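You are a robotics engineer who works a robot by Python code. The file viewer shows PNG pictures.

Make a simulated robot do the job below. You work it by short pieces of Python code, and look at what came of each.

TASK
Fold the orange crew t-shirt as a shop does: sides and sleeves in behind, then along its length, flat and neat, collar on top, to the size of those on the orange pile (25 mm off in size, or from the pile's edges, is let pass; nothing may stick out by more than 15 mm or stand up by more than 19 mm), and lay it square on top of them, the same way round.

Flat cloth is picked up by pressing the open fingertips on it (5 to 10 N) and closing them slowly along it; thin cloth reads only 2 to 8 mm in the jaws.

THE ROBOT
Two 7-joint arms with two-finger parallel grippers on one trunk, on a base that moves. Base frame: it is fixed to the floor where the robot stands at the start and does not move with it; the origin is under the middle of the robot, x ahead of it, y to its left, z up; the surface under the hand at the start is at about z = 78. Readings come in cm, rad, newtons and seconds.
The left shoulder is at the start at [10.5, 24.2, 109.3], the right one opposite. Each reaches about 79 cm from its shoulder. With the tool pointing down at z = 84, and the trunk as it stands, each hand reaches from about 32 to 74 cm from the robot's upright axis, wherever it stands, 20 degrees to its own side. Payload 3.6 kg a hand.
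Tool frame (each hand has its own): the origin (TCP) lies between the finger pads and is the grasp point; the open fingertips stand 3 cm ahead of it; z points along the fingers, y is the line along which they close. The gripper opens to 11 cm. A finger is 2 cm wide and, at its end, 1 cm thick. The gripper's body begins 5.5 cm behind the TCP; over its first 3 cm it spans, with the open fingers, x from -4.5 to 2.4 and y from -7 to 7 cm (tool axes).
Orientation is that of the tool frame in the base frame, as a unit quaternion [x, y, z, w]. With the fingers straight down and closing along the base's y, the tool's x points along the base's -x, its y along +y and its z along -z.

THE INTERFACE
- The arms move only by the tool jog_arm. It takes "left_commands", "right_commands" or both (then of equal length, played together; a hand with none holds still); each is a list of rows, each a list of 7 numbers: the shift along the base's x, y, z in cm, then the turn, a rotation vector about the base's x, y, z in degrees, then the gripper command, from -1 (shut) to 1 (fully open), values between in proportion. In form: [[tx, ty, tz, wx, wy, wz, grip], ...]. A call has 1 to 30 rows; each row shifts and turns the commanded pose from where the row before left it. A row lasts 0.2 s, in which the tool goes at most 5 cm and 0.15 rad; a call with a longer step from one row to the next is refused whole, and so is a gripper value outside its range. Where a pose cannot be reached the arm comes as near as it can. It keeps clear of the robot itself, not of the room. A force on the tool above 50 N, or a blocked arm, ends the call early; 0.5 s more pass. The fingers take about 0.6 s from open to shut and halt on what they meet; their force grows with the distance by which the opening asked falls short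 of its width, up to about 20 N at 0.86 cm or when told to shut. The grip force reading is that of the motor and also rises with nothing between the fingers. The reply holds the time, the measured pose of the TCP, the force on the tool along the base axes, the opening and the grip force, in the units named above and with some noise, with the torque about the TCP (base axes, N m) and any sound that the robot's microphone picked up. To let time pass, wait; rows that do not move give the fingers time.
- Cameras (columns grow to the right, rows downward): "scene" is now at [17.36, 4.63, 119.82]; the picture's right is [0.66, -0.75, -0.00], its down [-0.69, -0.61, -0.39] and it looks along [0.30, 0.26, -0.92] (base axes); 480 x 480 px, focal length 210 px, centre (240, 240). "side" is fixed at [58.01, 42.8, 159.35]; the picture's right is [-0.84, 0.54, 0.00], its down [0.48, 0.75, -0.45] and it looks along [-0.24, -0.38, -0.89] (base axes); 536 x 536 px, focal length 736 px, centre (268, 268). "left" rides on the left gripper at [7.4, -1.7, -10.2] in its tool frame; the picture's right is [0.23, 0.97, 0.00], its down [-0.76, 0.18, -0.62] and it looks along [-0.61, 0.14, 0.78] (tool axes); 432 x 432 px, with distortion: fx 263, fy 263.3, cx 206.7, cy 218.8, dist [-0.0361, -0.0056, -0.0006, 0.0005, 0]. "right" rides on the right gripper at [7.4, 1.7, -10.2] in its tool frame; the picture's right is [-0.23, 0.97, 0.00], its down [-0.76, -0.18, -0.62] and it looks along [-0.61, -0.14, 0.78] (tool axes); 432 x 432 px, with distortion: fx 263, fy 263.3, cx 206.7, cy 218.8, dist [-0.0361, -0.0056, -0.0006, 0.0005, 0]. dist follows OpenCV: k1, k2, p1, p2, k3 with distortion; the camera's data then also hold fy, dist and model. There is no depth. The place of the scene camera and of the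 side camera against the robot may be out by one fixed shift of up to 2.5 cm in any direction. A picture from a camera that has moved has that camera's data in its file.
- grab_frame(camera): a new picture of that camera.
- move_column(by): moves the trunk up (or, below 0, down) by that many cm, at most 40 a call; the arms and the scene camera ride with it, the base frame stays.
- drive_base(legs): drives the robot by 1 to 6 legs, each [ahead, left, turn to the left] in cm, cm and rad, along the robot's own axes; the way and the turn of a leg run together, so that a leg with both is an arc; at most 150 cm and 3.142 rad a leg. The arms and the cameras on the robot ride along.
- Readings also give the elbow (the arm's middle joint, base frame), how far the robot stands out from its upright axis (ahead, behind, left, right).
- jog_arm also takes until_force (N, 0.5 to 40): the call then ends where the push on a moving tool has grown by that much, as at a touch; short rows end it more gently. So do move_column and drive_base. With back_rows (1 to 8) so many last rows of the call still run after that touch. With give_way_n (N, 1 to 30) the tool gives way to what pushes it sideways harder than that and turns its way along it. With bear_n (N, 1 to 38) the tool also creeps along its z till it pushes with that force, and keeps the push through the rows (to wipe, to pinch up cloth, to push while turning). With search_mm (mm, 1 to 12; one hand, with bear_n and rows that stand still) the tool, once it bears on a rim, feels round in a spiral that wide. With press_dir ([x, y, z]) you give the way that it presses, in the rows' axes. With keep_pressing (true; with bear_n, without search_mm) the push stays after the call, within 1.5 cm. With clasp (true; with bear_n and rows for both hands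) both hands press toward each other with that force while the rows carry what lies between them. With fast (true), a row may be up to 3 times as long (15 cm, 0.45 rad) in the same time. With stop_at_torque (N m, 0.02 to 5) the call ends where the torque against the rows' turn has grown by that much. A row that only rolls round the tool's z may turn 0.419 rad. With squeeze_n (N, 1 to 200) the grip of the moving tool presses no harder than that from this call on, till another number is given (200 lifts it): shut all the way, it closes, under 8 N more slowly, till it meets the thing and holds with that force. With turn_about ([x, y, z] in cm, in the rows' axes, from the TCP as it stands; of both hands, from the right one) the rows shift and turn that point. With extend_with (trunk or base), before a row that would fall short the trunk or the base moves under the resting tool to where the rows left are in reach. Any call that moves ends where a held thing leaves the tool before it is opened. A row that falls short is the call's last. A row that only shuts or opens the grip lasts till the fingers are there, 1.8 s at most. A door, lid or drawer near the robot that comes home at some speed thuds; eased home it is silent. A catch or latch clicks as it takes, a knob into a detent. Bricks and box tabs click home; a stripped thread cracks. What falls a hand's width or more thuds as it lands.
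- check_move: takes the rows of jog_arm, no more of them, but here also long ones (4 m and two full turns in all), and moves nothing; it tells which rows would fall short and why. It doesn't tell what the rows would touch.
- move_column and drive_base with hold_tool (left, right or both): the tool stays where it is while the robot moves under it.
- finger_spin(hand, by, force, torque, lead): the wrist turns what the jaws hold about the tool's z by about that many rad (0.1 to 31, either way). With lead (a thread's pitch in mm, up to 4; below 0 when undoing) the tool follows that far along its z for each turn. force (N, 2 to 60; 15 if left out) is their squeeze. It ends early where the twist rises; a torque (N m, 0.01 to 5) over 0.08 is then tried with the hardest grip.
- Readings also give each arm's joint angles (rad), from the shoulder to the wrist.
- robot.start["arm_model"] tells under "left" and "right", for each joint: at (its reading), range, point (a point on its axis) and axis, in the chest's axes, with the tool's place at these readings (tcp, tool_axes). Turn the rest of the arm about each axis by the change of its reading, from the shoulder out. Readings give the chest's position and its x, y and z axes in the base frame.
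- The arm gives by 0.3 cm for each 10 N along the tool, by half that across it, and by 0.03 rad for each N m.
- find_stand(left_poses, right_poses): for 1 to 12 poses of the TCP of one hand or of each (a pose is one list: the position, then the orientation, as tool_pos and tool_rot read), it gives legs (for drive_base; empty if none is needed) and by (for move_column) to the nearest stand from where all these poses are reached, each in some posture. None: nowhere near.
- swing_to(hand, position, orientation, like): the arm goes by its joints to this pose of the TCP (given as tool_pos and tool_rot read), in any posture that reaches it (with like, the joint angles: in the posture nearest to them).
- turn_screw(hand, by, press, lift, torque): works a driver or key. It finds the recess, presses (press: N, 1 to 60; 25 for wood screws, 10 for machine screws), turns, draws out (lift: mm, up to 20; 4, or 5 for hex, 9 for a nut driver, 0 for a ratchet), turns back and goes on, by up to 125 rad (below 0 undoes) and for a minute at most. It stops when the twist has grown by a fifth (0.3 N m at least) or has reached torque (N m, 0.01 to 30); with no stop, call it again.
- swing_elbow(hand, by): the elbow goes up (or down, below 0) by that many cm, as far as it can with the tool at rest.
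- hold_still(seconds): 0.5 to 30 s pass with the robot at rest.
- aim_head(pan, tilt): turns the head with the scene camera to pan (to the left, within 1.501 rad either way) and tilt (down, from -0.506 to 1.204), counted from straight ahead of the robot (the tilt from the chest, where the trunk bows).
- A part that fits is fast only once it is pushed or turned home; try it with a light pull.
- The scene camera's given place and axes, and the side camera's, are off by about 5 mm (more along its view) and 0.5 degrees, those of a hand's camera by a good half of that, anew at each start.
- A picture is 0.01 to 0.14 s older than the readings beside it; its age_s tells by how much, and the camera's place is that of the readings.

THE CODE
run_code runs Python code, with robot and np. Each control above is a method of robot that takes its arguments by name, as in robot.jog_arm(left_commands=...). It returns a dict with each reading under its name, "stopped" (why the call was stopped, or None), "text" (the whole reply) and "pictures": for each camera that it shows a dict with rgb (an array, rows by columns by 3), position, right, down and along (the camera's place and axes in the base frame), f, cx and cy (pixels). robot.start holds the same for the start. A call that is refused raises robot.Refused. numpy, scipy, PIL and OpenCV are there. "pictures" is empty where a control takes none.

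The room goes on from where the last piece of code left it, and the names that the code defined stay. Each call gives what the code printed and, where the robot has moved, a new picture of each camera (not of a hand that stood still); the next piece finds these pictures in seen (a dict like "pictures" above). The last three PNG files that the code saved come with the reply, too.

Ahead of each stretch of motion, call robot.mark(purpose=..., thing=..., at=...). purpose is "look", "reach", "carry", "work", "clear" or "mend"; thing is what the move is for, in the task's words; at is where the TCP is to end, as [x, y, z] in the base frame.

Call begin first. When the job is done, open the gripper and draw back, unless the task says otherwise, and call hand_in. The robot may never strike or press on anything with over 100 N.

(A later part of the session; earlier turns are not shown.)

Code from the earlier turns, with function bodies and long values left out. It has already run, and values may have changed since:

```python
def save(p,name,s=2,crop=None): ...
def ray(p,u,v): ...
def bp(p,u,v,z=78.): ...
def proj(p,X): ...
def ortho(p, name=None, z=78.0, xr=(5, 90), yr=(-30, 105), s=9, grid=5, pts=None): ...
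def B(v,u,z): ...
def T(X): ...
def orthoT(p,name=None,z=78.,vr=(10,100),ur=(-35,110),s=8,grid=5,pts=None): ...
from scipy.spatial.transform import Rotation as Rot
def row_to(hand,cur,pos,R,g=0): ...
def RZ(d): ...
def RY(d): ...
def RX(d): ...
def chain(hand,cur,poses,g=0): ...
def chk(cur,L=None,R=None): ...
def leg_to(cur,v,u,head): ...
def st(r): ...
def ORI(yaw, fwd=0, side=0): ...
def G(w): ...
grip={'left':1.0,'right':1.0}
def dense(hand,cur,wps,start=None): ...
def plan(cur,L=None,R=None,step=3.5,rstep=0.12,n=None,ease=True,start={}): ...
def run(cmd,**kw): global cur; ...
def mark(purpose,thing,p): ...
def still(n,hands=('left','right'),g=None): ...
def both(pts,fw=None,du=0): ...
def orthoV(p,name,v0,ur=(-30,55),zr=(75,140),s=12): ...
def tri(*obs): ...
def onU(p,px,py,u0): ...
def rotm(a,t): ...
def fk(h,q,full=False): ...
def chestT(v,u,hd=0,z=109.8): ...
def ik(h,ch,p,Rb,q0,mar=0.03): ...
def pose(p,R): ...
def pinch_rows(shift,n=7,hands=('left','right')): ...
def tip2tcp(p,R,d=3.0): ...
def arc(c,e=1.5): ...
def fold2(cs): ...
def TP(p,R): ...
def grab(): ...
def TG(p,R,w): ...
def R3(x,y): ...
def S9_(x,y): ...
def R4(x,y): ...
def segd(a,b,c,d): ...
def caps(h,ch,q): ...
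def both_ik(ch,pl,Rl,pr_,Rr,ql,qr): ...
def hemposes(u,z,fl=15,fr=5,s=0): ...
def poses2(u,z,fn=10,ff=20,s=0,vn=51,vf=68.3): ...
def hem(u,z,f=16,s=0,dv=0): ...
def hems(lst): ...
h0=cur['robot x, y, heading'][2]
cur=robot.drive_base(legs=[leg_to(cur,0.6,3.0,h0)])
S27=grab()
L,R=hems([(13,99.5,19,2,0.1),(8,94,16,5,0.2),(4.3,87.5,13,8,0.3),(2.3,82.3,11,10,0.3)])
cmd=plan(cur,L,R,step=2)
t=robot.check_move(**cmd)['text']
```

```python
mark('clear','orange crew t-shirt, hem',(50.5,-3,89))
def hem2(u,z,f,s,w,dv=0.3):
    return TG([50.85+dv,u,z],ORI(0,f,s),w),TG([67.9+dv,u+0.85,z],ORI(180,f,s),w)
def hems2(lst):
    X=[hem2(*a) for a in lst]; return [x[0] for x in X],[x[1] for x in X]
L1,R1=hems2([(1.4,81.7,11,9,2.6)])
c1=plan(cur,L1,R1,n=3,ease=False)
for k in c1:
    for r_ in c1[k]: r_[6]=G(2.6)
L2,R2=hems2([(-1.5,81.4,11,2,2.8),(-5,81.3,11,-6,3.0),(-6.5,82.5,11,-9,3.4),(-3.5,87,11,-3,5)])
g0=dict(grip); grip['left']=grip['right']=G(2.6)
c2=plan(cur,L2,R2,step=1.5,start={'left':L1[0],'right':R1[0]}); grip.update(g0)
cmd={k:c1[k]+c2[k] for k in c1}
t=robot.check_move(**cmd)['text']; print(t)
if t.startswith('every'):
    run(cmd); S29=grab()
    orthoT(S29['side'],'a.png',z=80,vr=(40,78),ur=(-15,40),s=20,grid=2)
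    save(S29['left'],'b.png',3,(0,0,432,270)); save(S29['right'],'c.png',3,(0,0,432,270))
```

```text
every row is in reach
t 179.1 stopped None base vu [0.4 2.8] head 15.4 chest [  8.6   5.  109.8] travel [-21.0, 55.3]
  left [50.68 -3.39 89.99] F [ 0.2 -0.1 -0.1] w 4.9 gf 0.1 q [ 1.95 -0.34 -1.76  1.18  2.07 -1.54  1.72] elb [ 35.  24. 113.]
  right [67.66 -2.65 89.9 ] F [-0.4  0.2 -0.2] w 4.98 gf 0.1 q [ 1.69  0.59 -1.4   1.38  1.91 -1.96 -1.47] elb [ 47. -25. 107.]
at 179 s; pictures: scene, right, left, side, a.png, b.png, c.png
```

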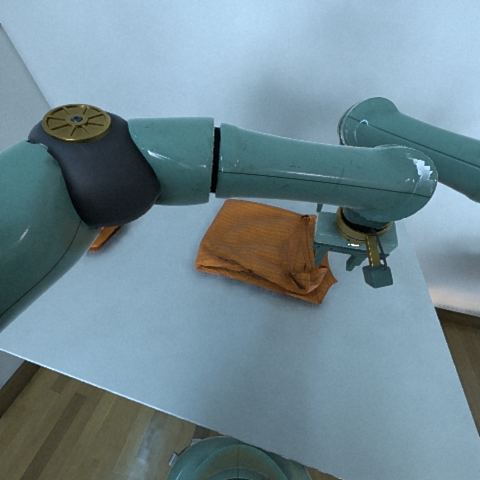

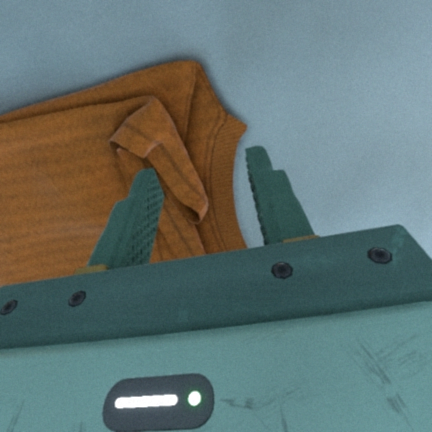

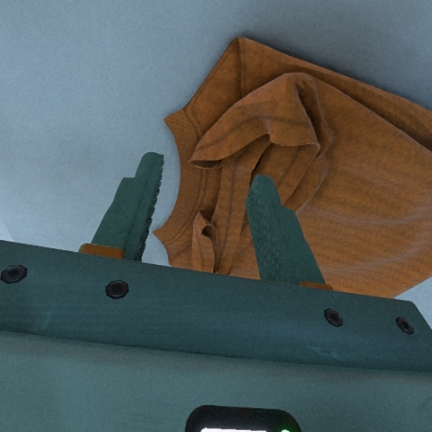

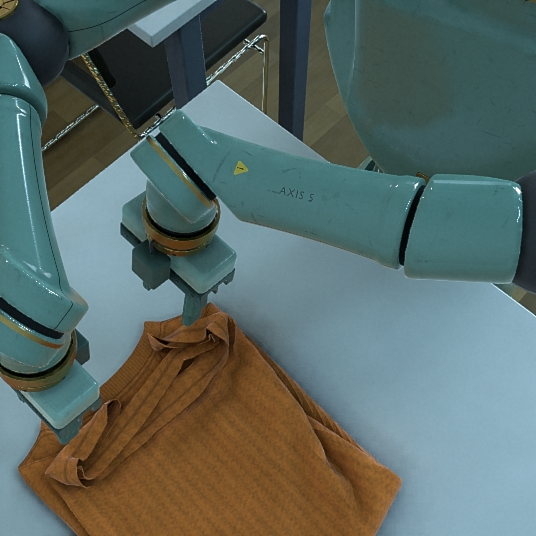

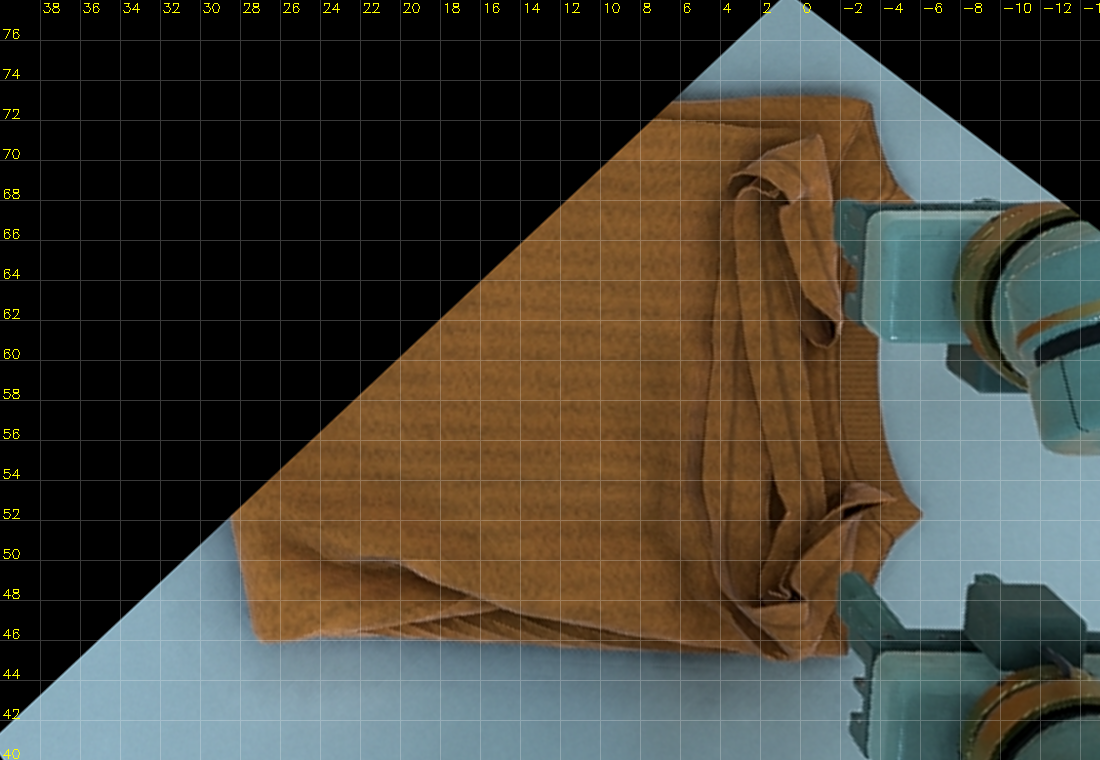

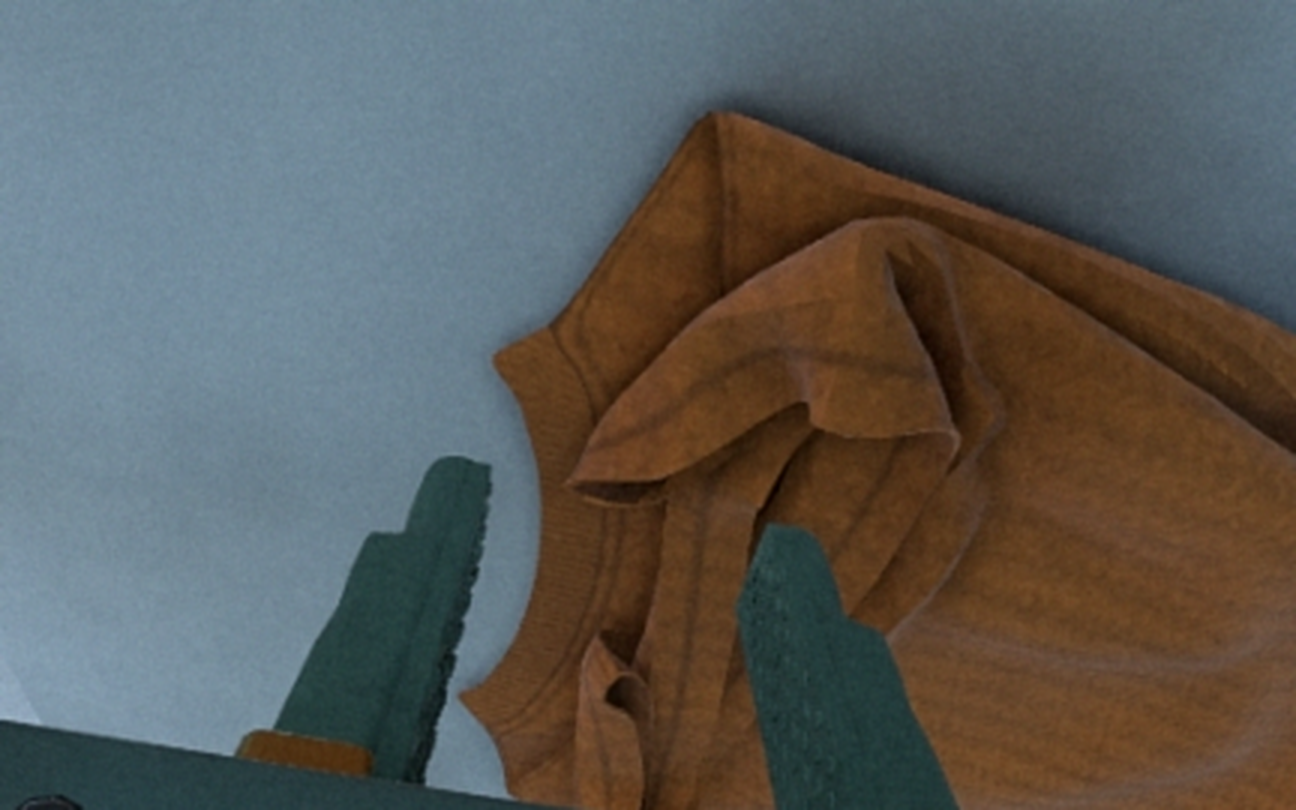

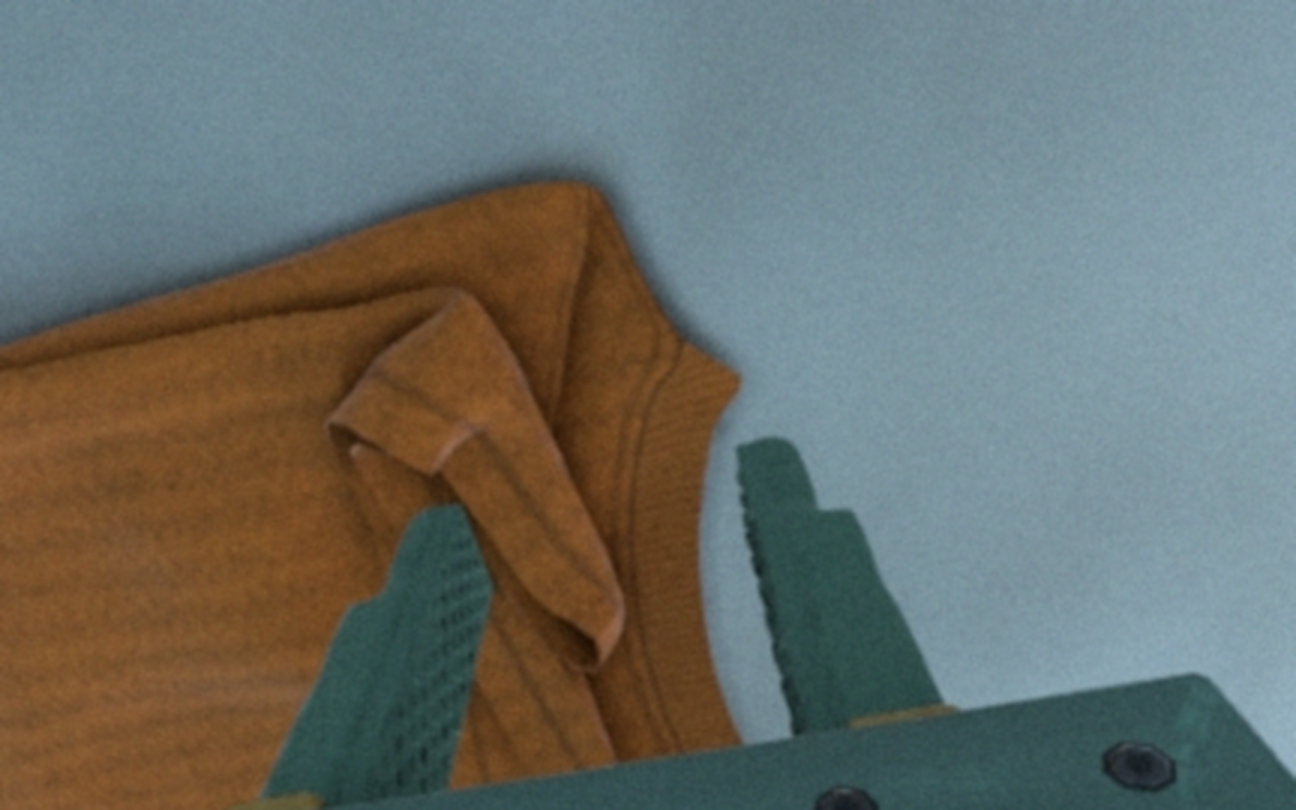

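```python
save(S29['side'],'a.png',5,(20,290,270,510)); save(S29['scene'],'b.png',7,(185,190,350,315)); save(S29['side'],'c.png',5,(190,295,420,536))
```

```text
at 179 s; pictures: a.png, b.png, c.png
```

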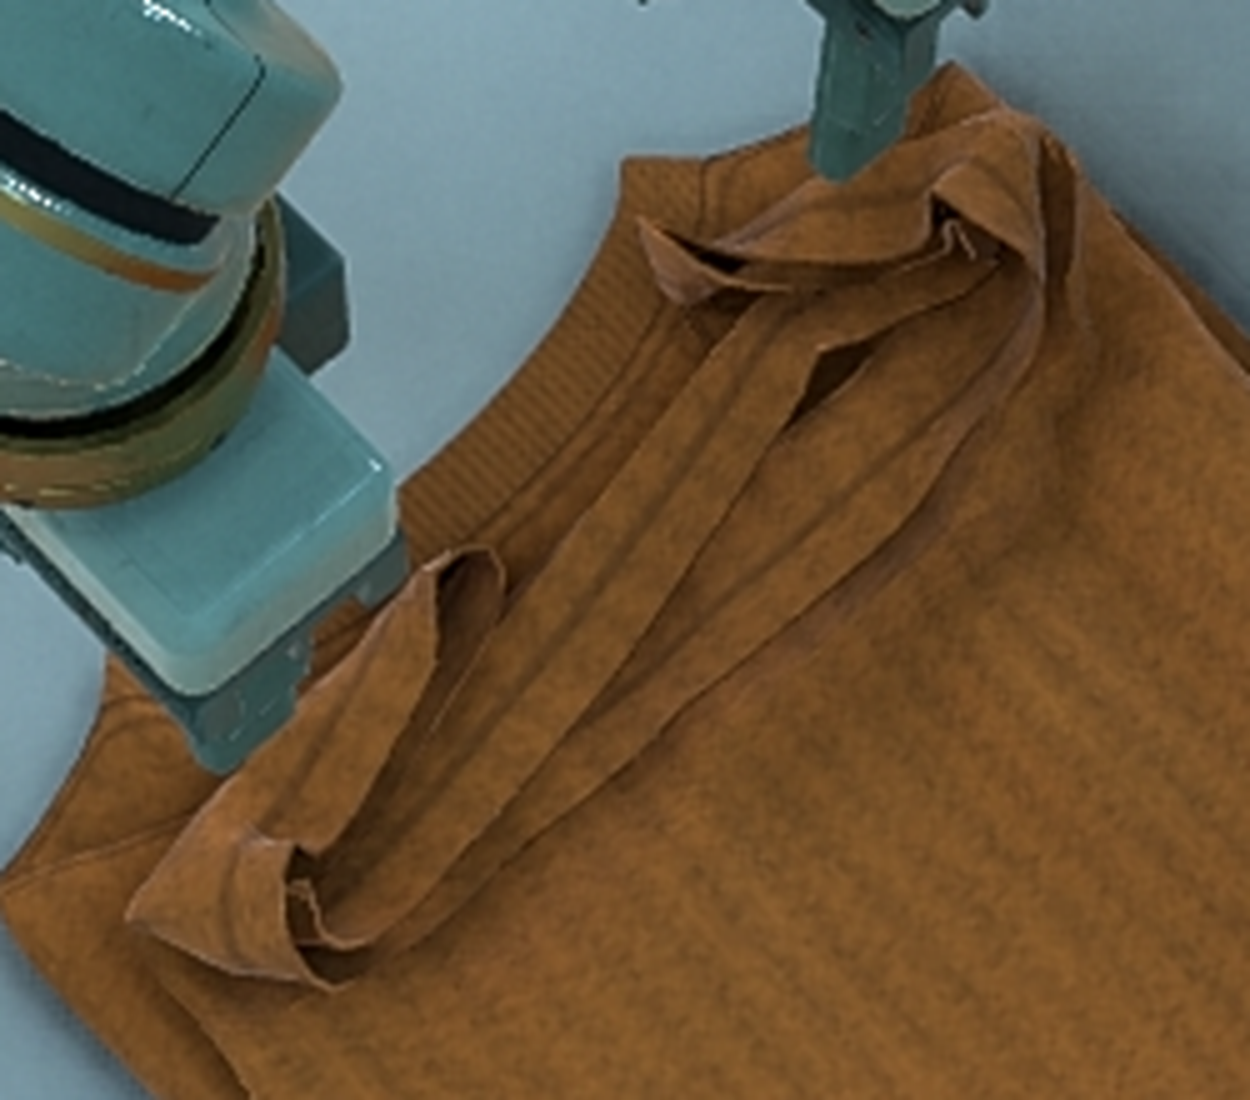

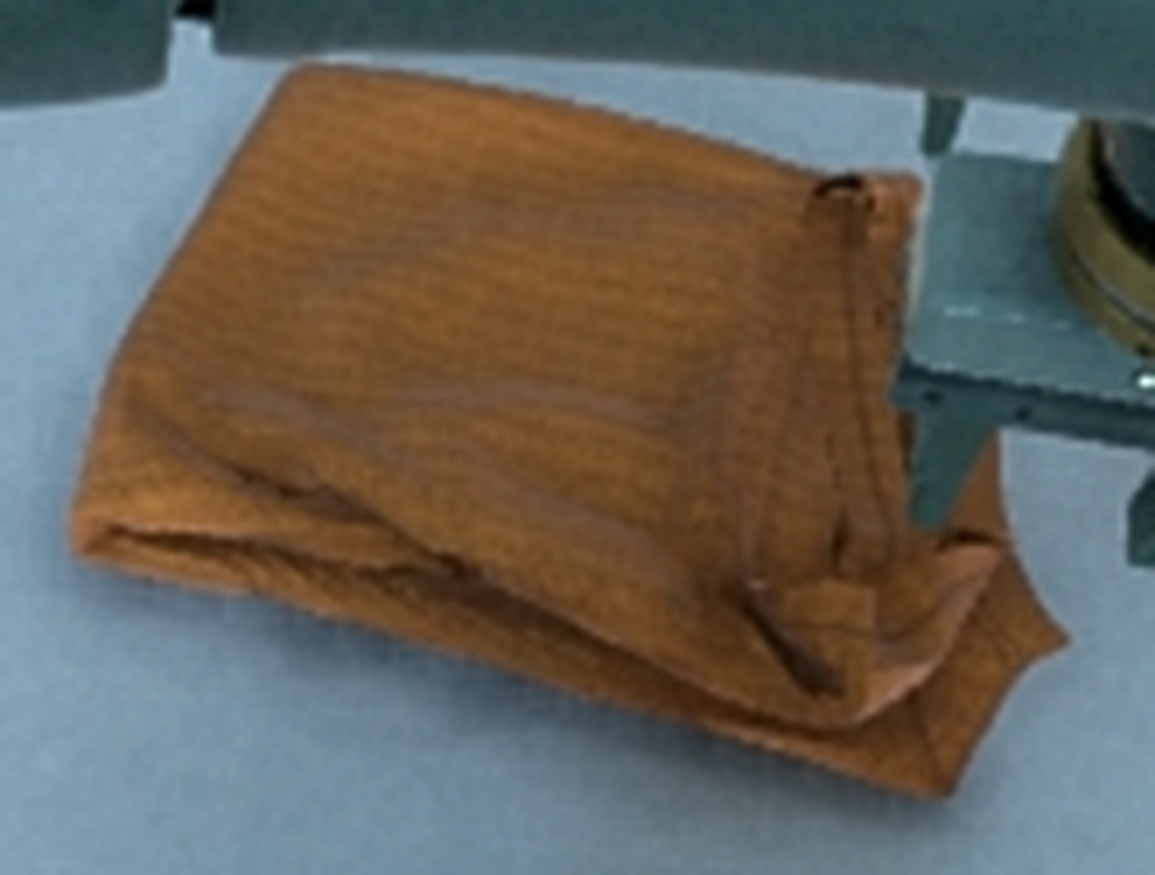

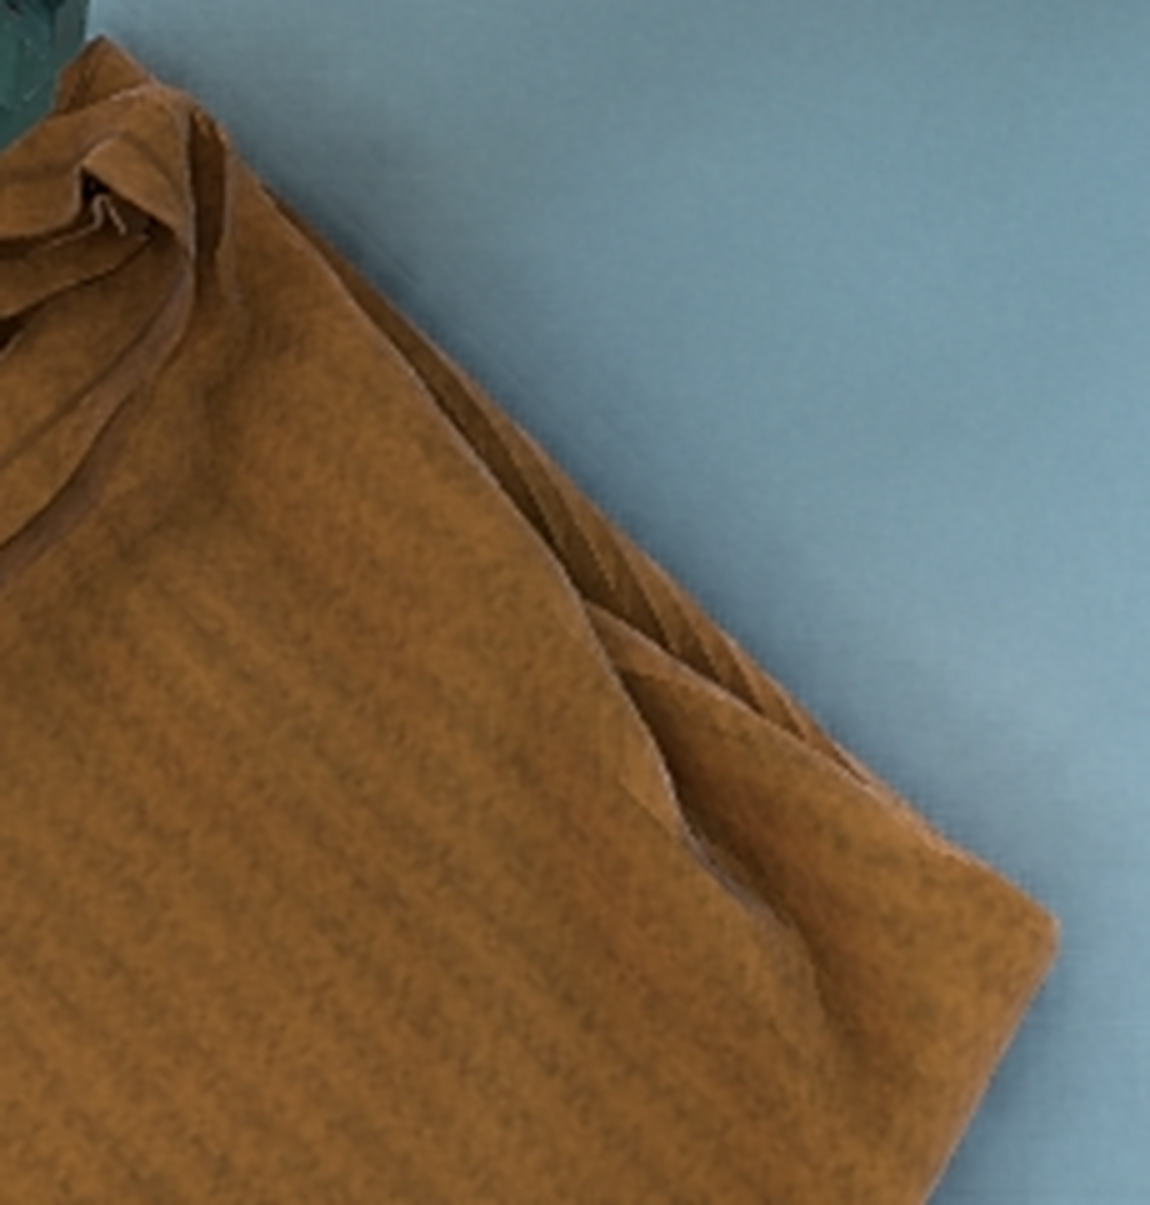

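```python
def S5_(x,y): return (20+x/5-.5,290+y/5-.5)
pr,pl_,ps_=S29['right'],S29['left'],S29['side']
offR=bp(pr,*R3(740,378),78.7)-bp(ps_,*S5_(108,655),78.7); offL=bp(pl_,*R3(495,357),78.7)-bp(ps_,*S5_(622,160),78.7)
print('offR',T(offR),'offL',T(offL),'tipR',T(bp(pr,*R3(740,378),78.7)),'tipL',T(bp(pl_,*R3(495,357),78.7)))
sR=dict(ps_); sR['position']=np.array(ps_['position'])+offR; sL=dict(ps_); sL['position']=np.array(ps_['position'])+offL
for nm,a,b in (('mouth outer',(330,425),(335,988)),('crease corner',(455,290),(128,915)),('roof',(437,472),(297,850)),('flap inner corner',(597,668),(470,548)),('shoulder corner',(590,187),(0,880))):
    print('far',nm,tri((pr,*R3(*a)),(sR,*S5_(*b))))
for nm,a,b in (('mouth outer',(958,440),(1042,280)),('crease corner',(870,220),(1000,112)),('roof',(810,405),(935,192)),('flap inner corner',(568,483),(640,220)),('shoulder corner',(715,113),(950,62))):
    print('near',nm,tri((pl_,*R3(*a)),(sL,*S5_(*b))))
orthoT(pl_,'a.png',z=81,vr=(42,66),ur=(-10,20),s=34,grid=1); orthoT(pr,'b.png',z=81,vr=(56,80),ur=(-10,20),s=34,grid=1)
```

```text
offR [ 1.19993009 -0.18703131  0.        ] offL [ 1.06580868 -0.91222045  0.        ] tipR [69.18045744 -6.37783701 78.7       ] tipL [53.16502501 -7.59011471 78.7       ]
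far mouth outer (array([70.62,  3.84, 81.87]), array([0.3, 0.3]))
far crease corner (array([72.67, -0.19, 82.55]), array([0.41, 0.41]))
far roof (array([69.21,  1.42, 82.77]), array([0.19, 0.19]))
far flap inner corner (array([62.52, -1.02, 81.69]), array([0.34, 0.34]))
far shoulder corner (array([74.11, -3.48, 80.56]), array([0.34, 0.34]))
near mouth outer (array([49.61,  3.2 , 83.3 ]), array([0., 0.]))
near crease corner (array([46.71, -0.51, 81.93]), array([0.43, 0.43]))
near roof (array([49.76, -0.09, 83.18]), array([0.05, 0.05]))
near flap inner corner (array([54.43, -4.89, 81.77]), array([0.03, 0.03]))
near shoulder corner (array([46.11, -3.56, 79.04]), array([0.05, 0.05]))
at 179 s; pictures: a.png, b.png
```

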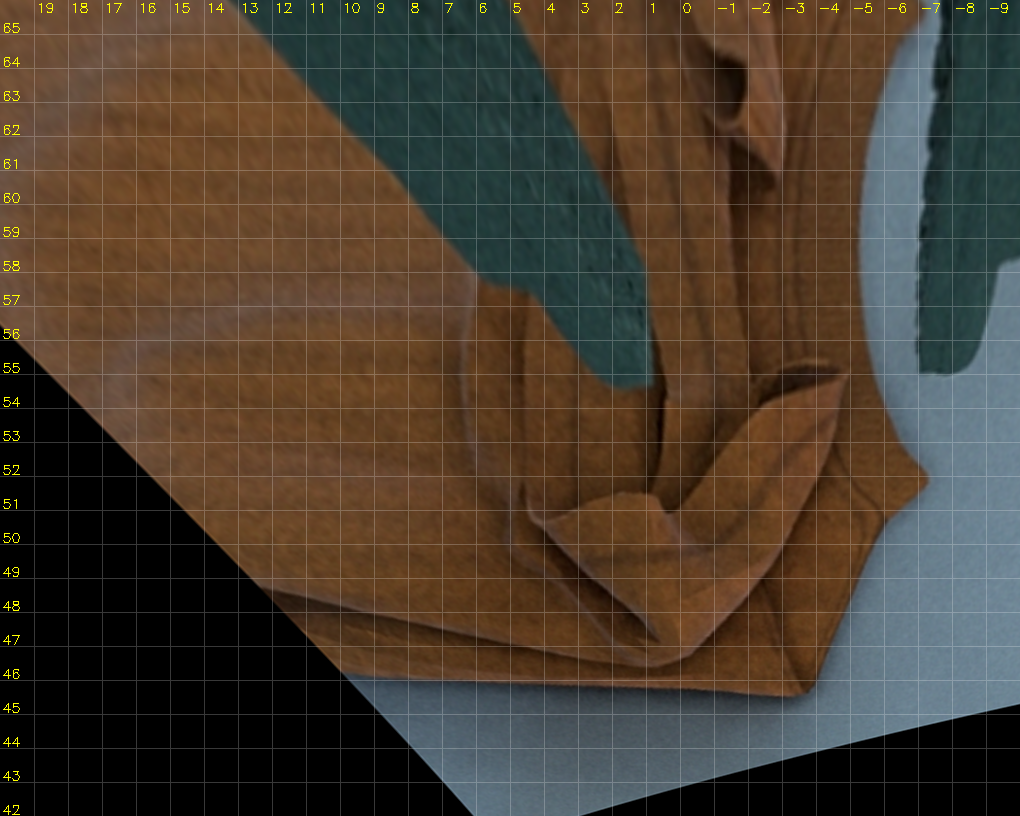

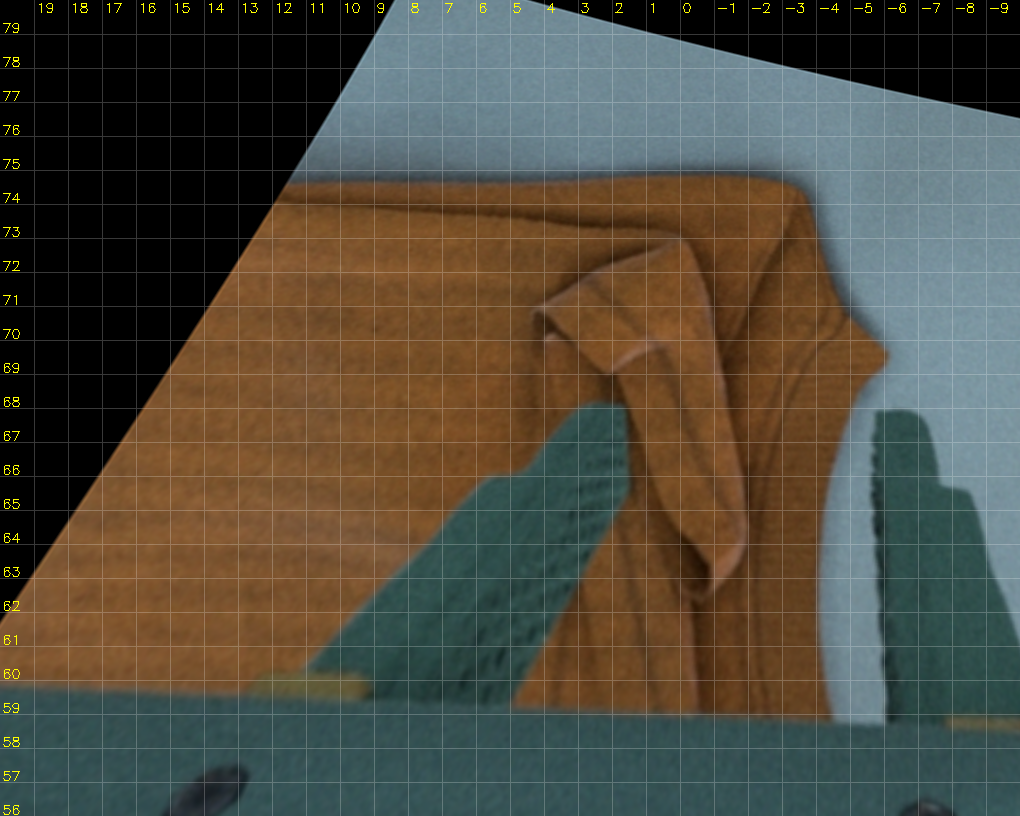

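```python
mark('mend','orange crew t-shirt, turned-back hem corners',(50,7.4,82.7))
ORl=ORI(-11,3,-2); ORr=ORI(189,6,-2)
L=[TG([50.6,4,86.5],ORI(-6,6,-2),2.5),TG([50.3,7.3,84],ORl,1.3),TG([50.3,7.4,80.7],ORl,1.3)]
R=[TG([69.3,4.5,86.5],ORI(185,8,-2),2.5),TG([70.0,7.6,84],ORr,1.3),TG([70.0,7.7,80.7],ORr,1.3)]
cmd=plan(cur,L,R,step=2.2); t=robot.check_move(**cmd)['text']; print(t)
if t.startswith('every'):
    run(cmd); run(still(6),bear_n=5); print(T(cur['left_ft_torque']),T(cur['right_ft_torque']))
```

```text
every row is in reach
t 181.5 stopped None base vu [0.4 2.8] head 15.4 chest [  8.5   5.  109.8] travel [-21.0, 55.3]
  left [50.1   7.5  83.61] F [-0.2  0.   0.3] w 1.29 gf 0.0 q [ 1.81 -0.05 -1.78  1.38  2.03 -1.56  1.44] elb [ 35.  33. 109.]
  right [69.65  7.92 83.69] F [-0.3  0.5  0.5] w 1.29 gf 0.1 q [ 1.61  0.16 -1.36  0.79  1.78 -1.84 -1.84] elb [ 47. -12. 104.]
t 183.2 stopped None base vu [0.4 2.8] head 15.4 chest [  8.5   5.  109.8] travel [-21.0, 55.3]
  left [50.2   7.56 82.93] F [ 0.1 -0.   1.4] w 1.29 gf 0.0 q [ 1.79 -0.05 -1.79  1.37  2.02 -1.55  1.43] elb [ 35.  33. 108.]
  right [69.72  7.8  82.65] F [-0.2  0.4  1.4] w 1.29 gf 0.0 q [ 1.6   0.15 -1.36  0.77  1.76 -1.81 -1.86] elb [ 47. -12. 103.]
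[0.03644258 0.02172414 0.        ] [-0.03877781  0.0098123  -0.01      ]
at 183 s; pictures: scene, right, left, side
```

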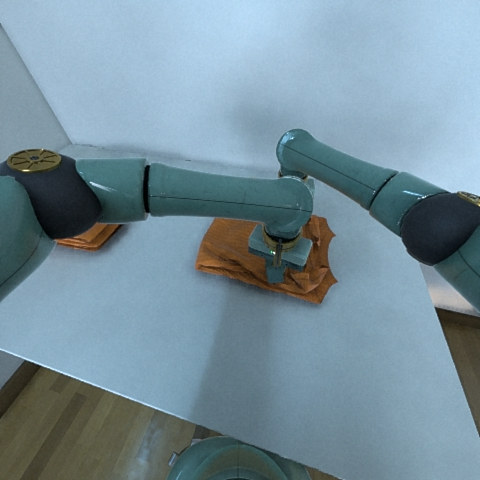

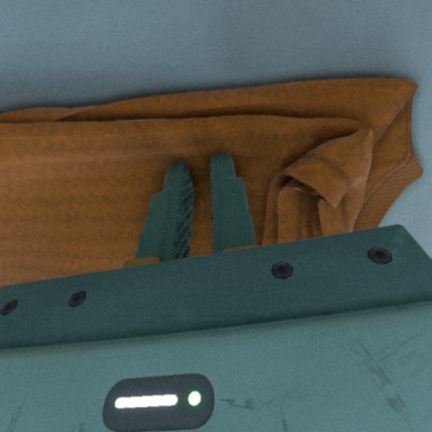

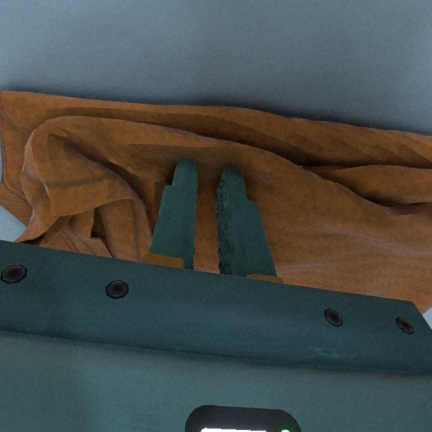

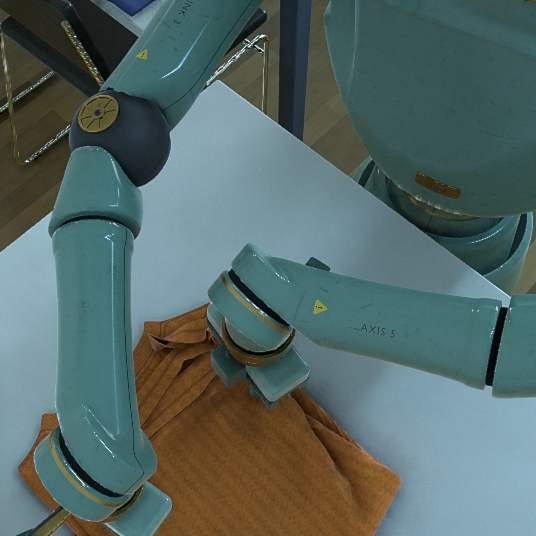

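```python
def spread(hands,w1=11.,n=14,pre=4,pin=None):
    c={}
    for h in hands:
        y=Rot.from_quat(cur[h+'_tool_rot']).apply([0,1,0]); d=B(*(pin[h] if pin else (0,1,0)))
        y=y*np.sign(y@d); w0=(grip[h]+1)*5.5
        rows=[[0,0,0,0,0,0,grip[h]] for i in range(pre)]
        for i in range(n): rows.append([float(x) for x in -y*(w1-w0)/2/n]+[0,0,0,G(w0+(w1-w0)*(i+1)/n)])
        c[h+'_commands']=rows
    return c
run(spread(('left','right')),bear_n=4.5)
S30=grab(); save(S30['left'],'a.png',3,(0,30,432,270)); save(S30['right'],'b.png',3,(0,30,432,270)); save(S30['side'],'c.png',4,(0,290,300,536))
```

```text
t 187.3 stopped None base vu [0.4 2.8] head 15.4 chest [  8.5   5.  109.8] travel [-21.0, 55.3]
  left [49.26  2.78 82.53] F [0.7 1.2 3.9] w 10.98 gf 0.1 q [ 1.78 -0.19 -1.8   1.28  2.02 -1.56  1.48] elb [ 35.  28. 108.]
  right [70.53  3.13 82.61] F [-0.   2.   4.5] w 10.98 gf 0.1 q [ 1.57  0.3  -1.34  0.91  1.76 -1.82 -1.88] elb [ 47. -16. 103.]
at 187 s; pictures: scene, right, left, side, a.png, b.png, c.png
```

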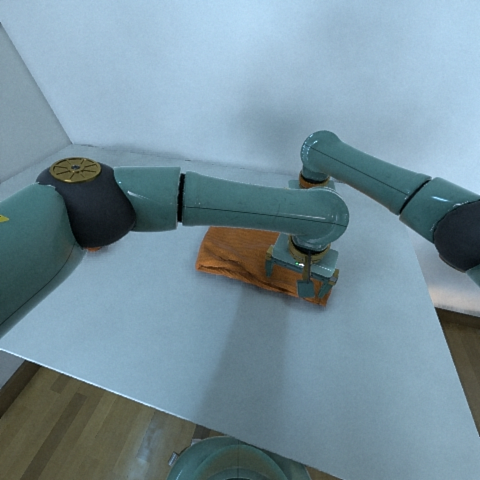

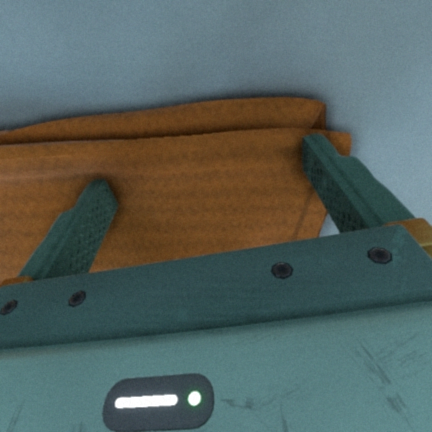

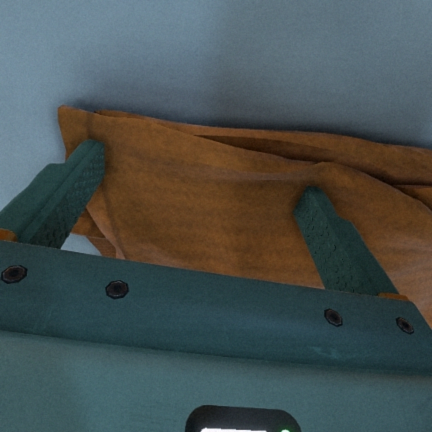

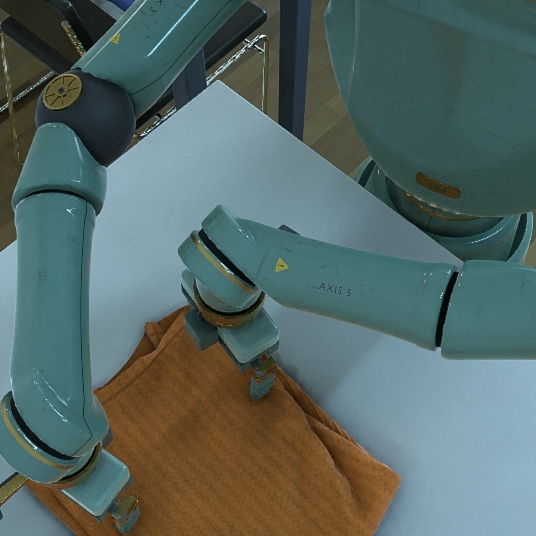

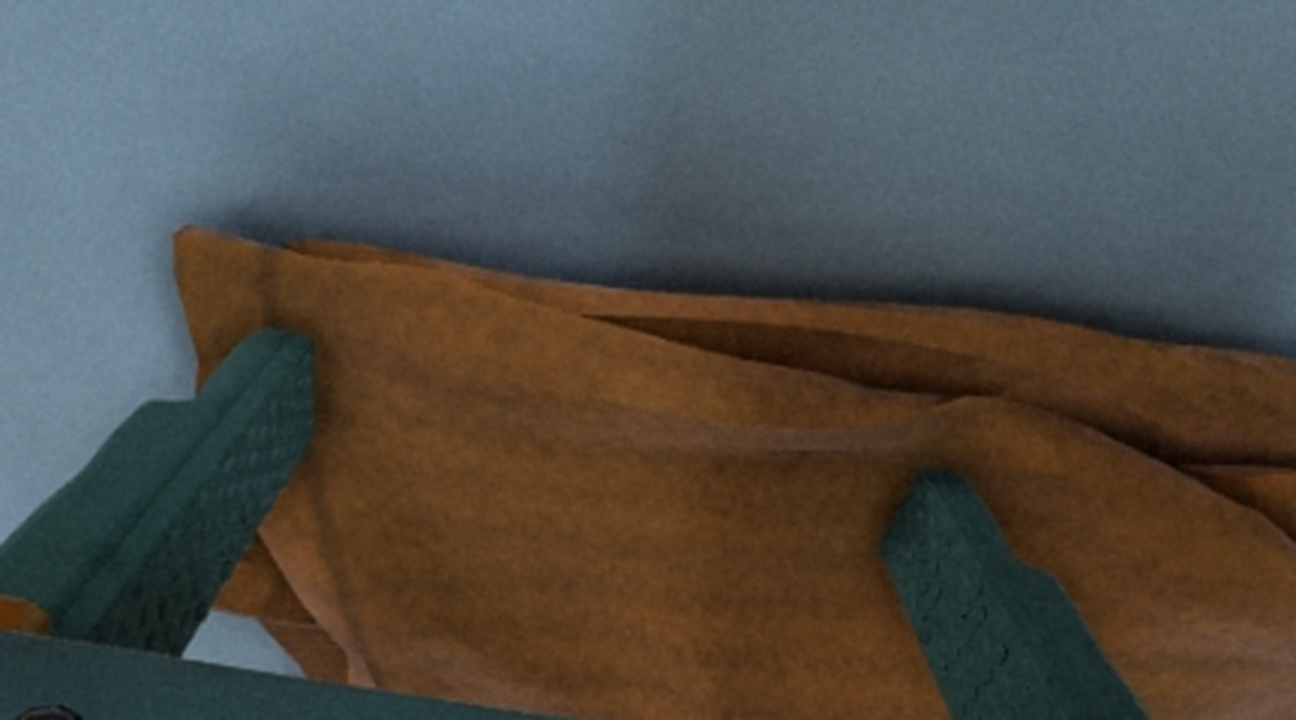

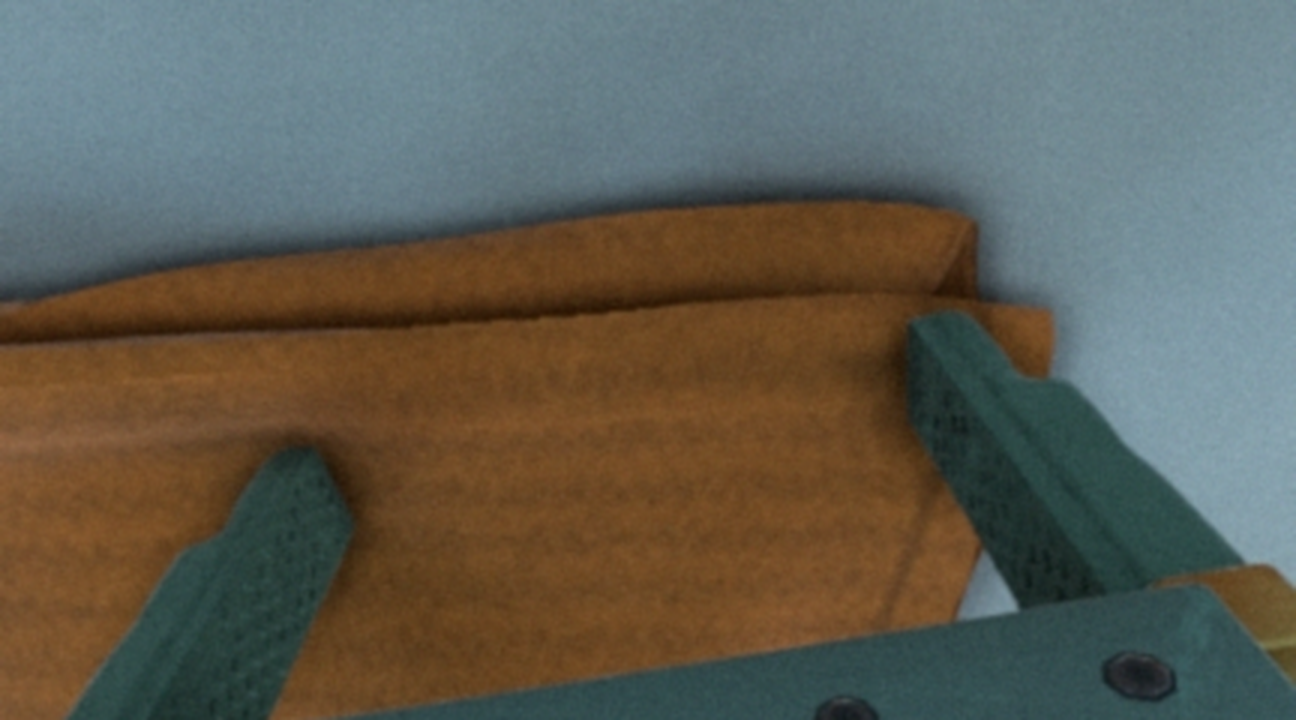

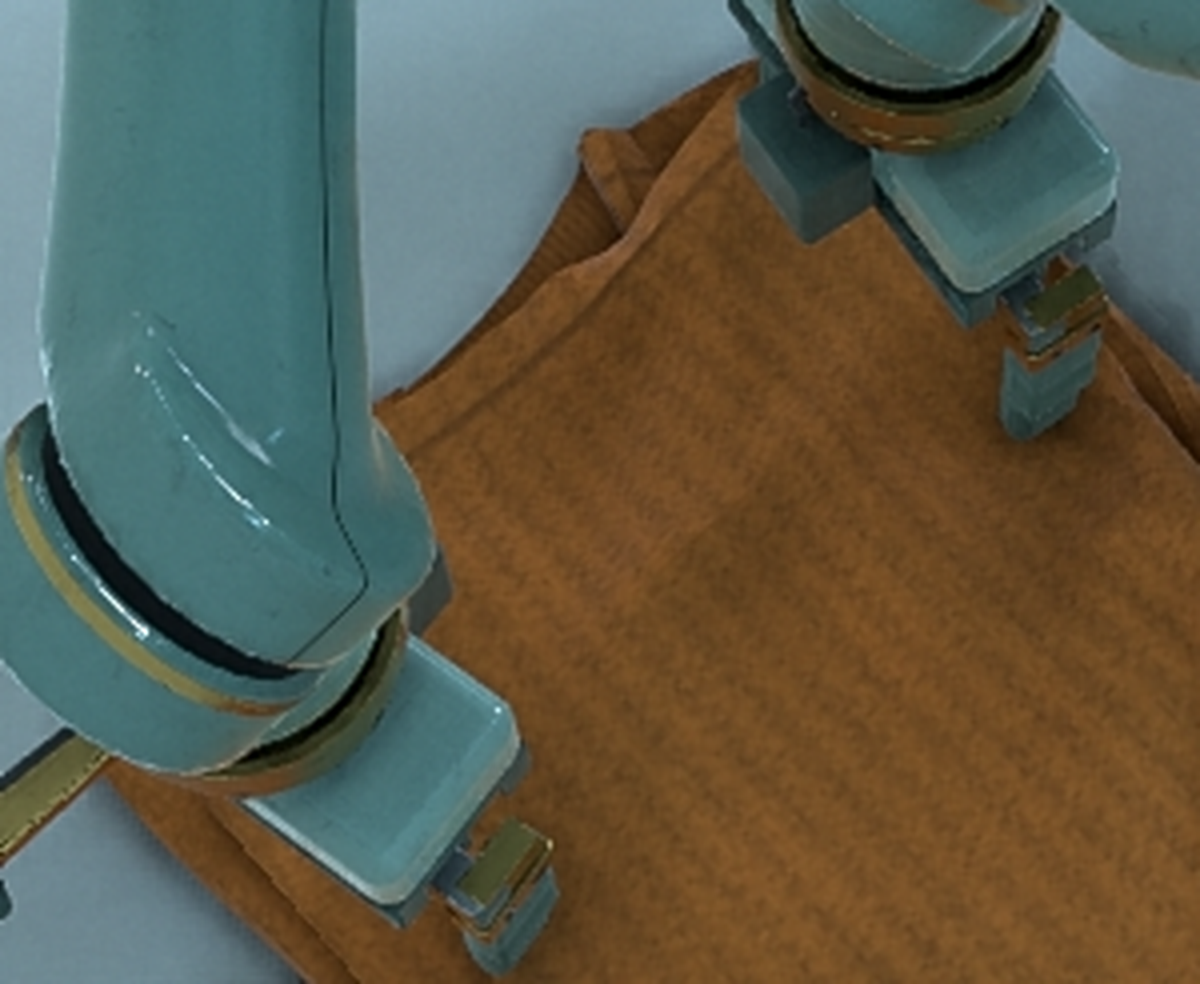

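```python
mark('clear','orange crew t-shirt',(50,8,91))
L=[TG([49.4,2.8,83],ORl,11),TG([50.5,8,88.5],ORI(-15,6,0),6)]
R=[TG([70.8,3.1,83],ORr,11),TG([71,-2,88.5],ORI(182,10,0),6)]
cmd=plan(cur,L,R,step=2.2); t=robot.check_move(**cmd)['text']; print(t)
if t.startswith('every'):
    run(cmd); S31=grab()
    save(S31['left'],'a.png',3,(0,0,432,270)); save(S31['right'],'b.png',3,(0,0,432,270)); save(S31['scene'],'c.png',7,(185,190,350,315))
```

```text
every row is in reach
t 189.5 stopped None base vu [0.4 2.8] head 15.4 chest [  8.6   5.  109.7] travel [-21.0, 55.3]
  left [50.24  7.88 91.34] F [-0.3 -0.   0. ] w 6.69 gf 0.1 q [ 1.96 -0.03 -1.71  1.44  2.15 -1.68  1.44] elb [ 35.  33. 113.]
  right [70.56 -2.12 91.26] F [0.  0.8 0. ] w 6.69 gf 0.0 q [ 1.68  0.52 -1.3   1.19  1.9  -1.98 -1.62] elb [ 48. -23. 106.]
at 190 s; pictures: scene, right, left, side, a.png, b.png, c.png
```

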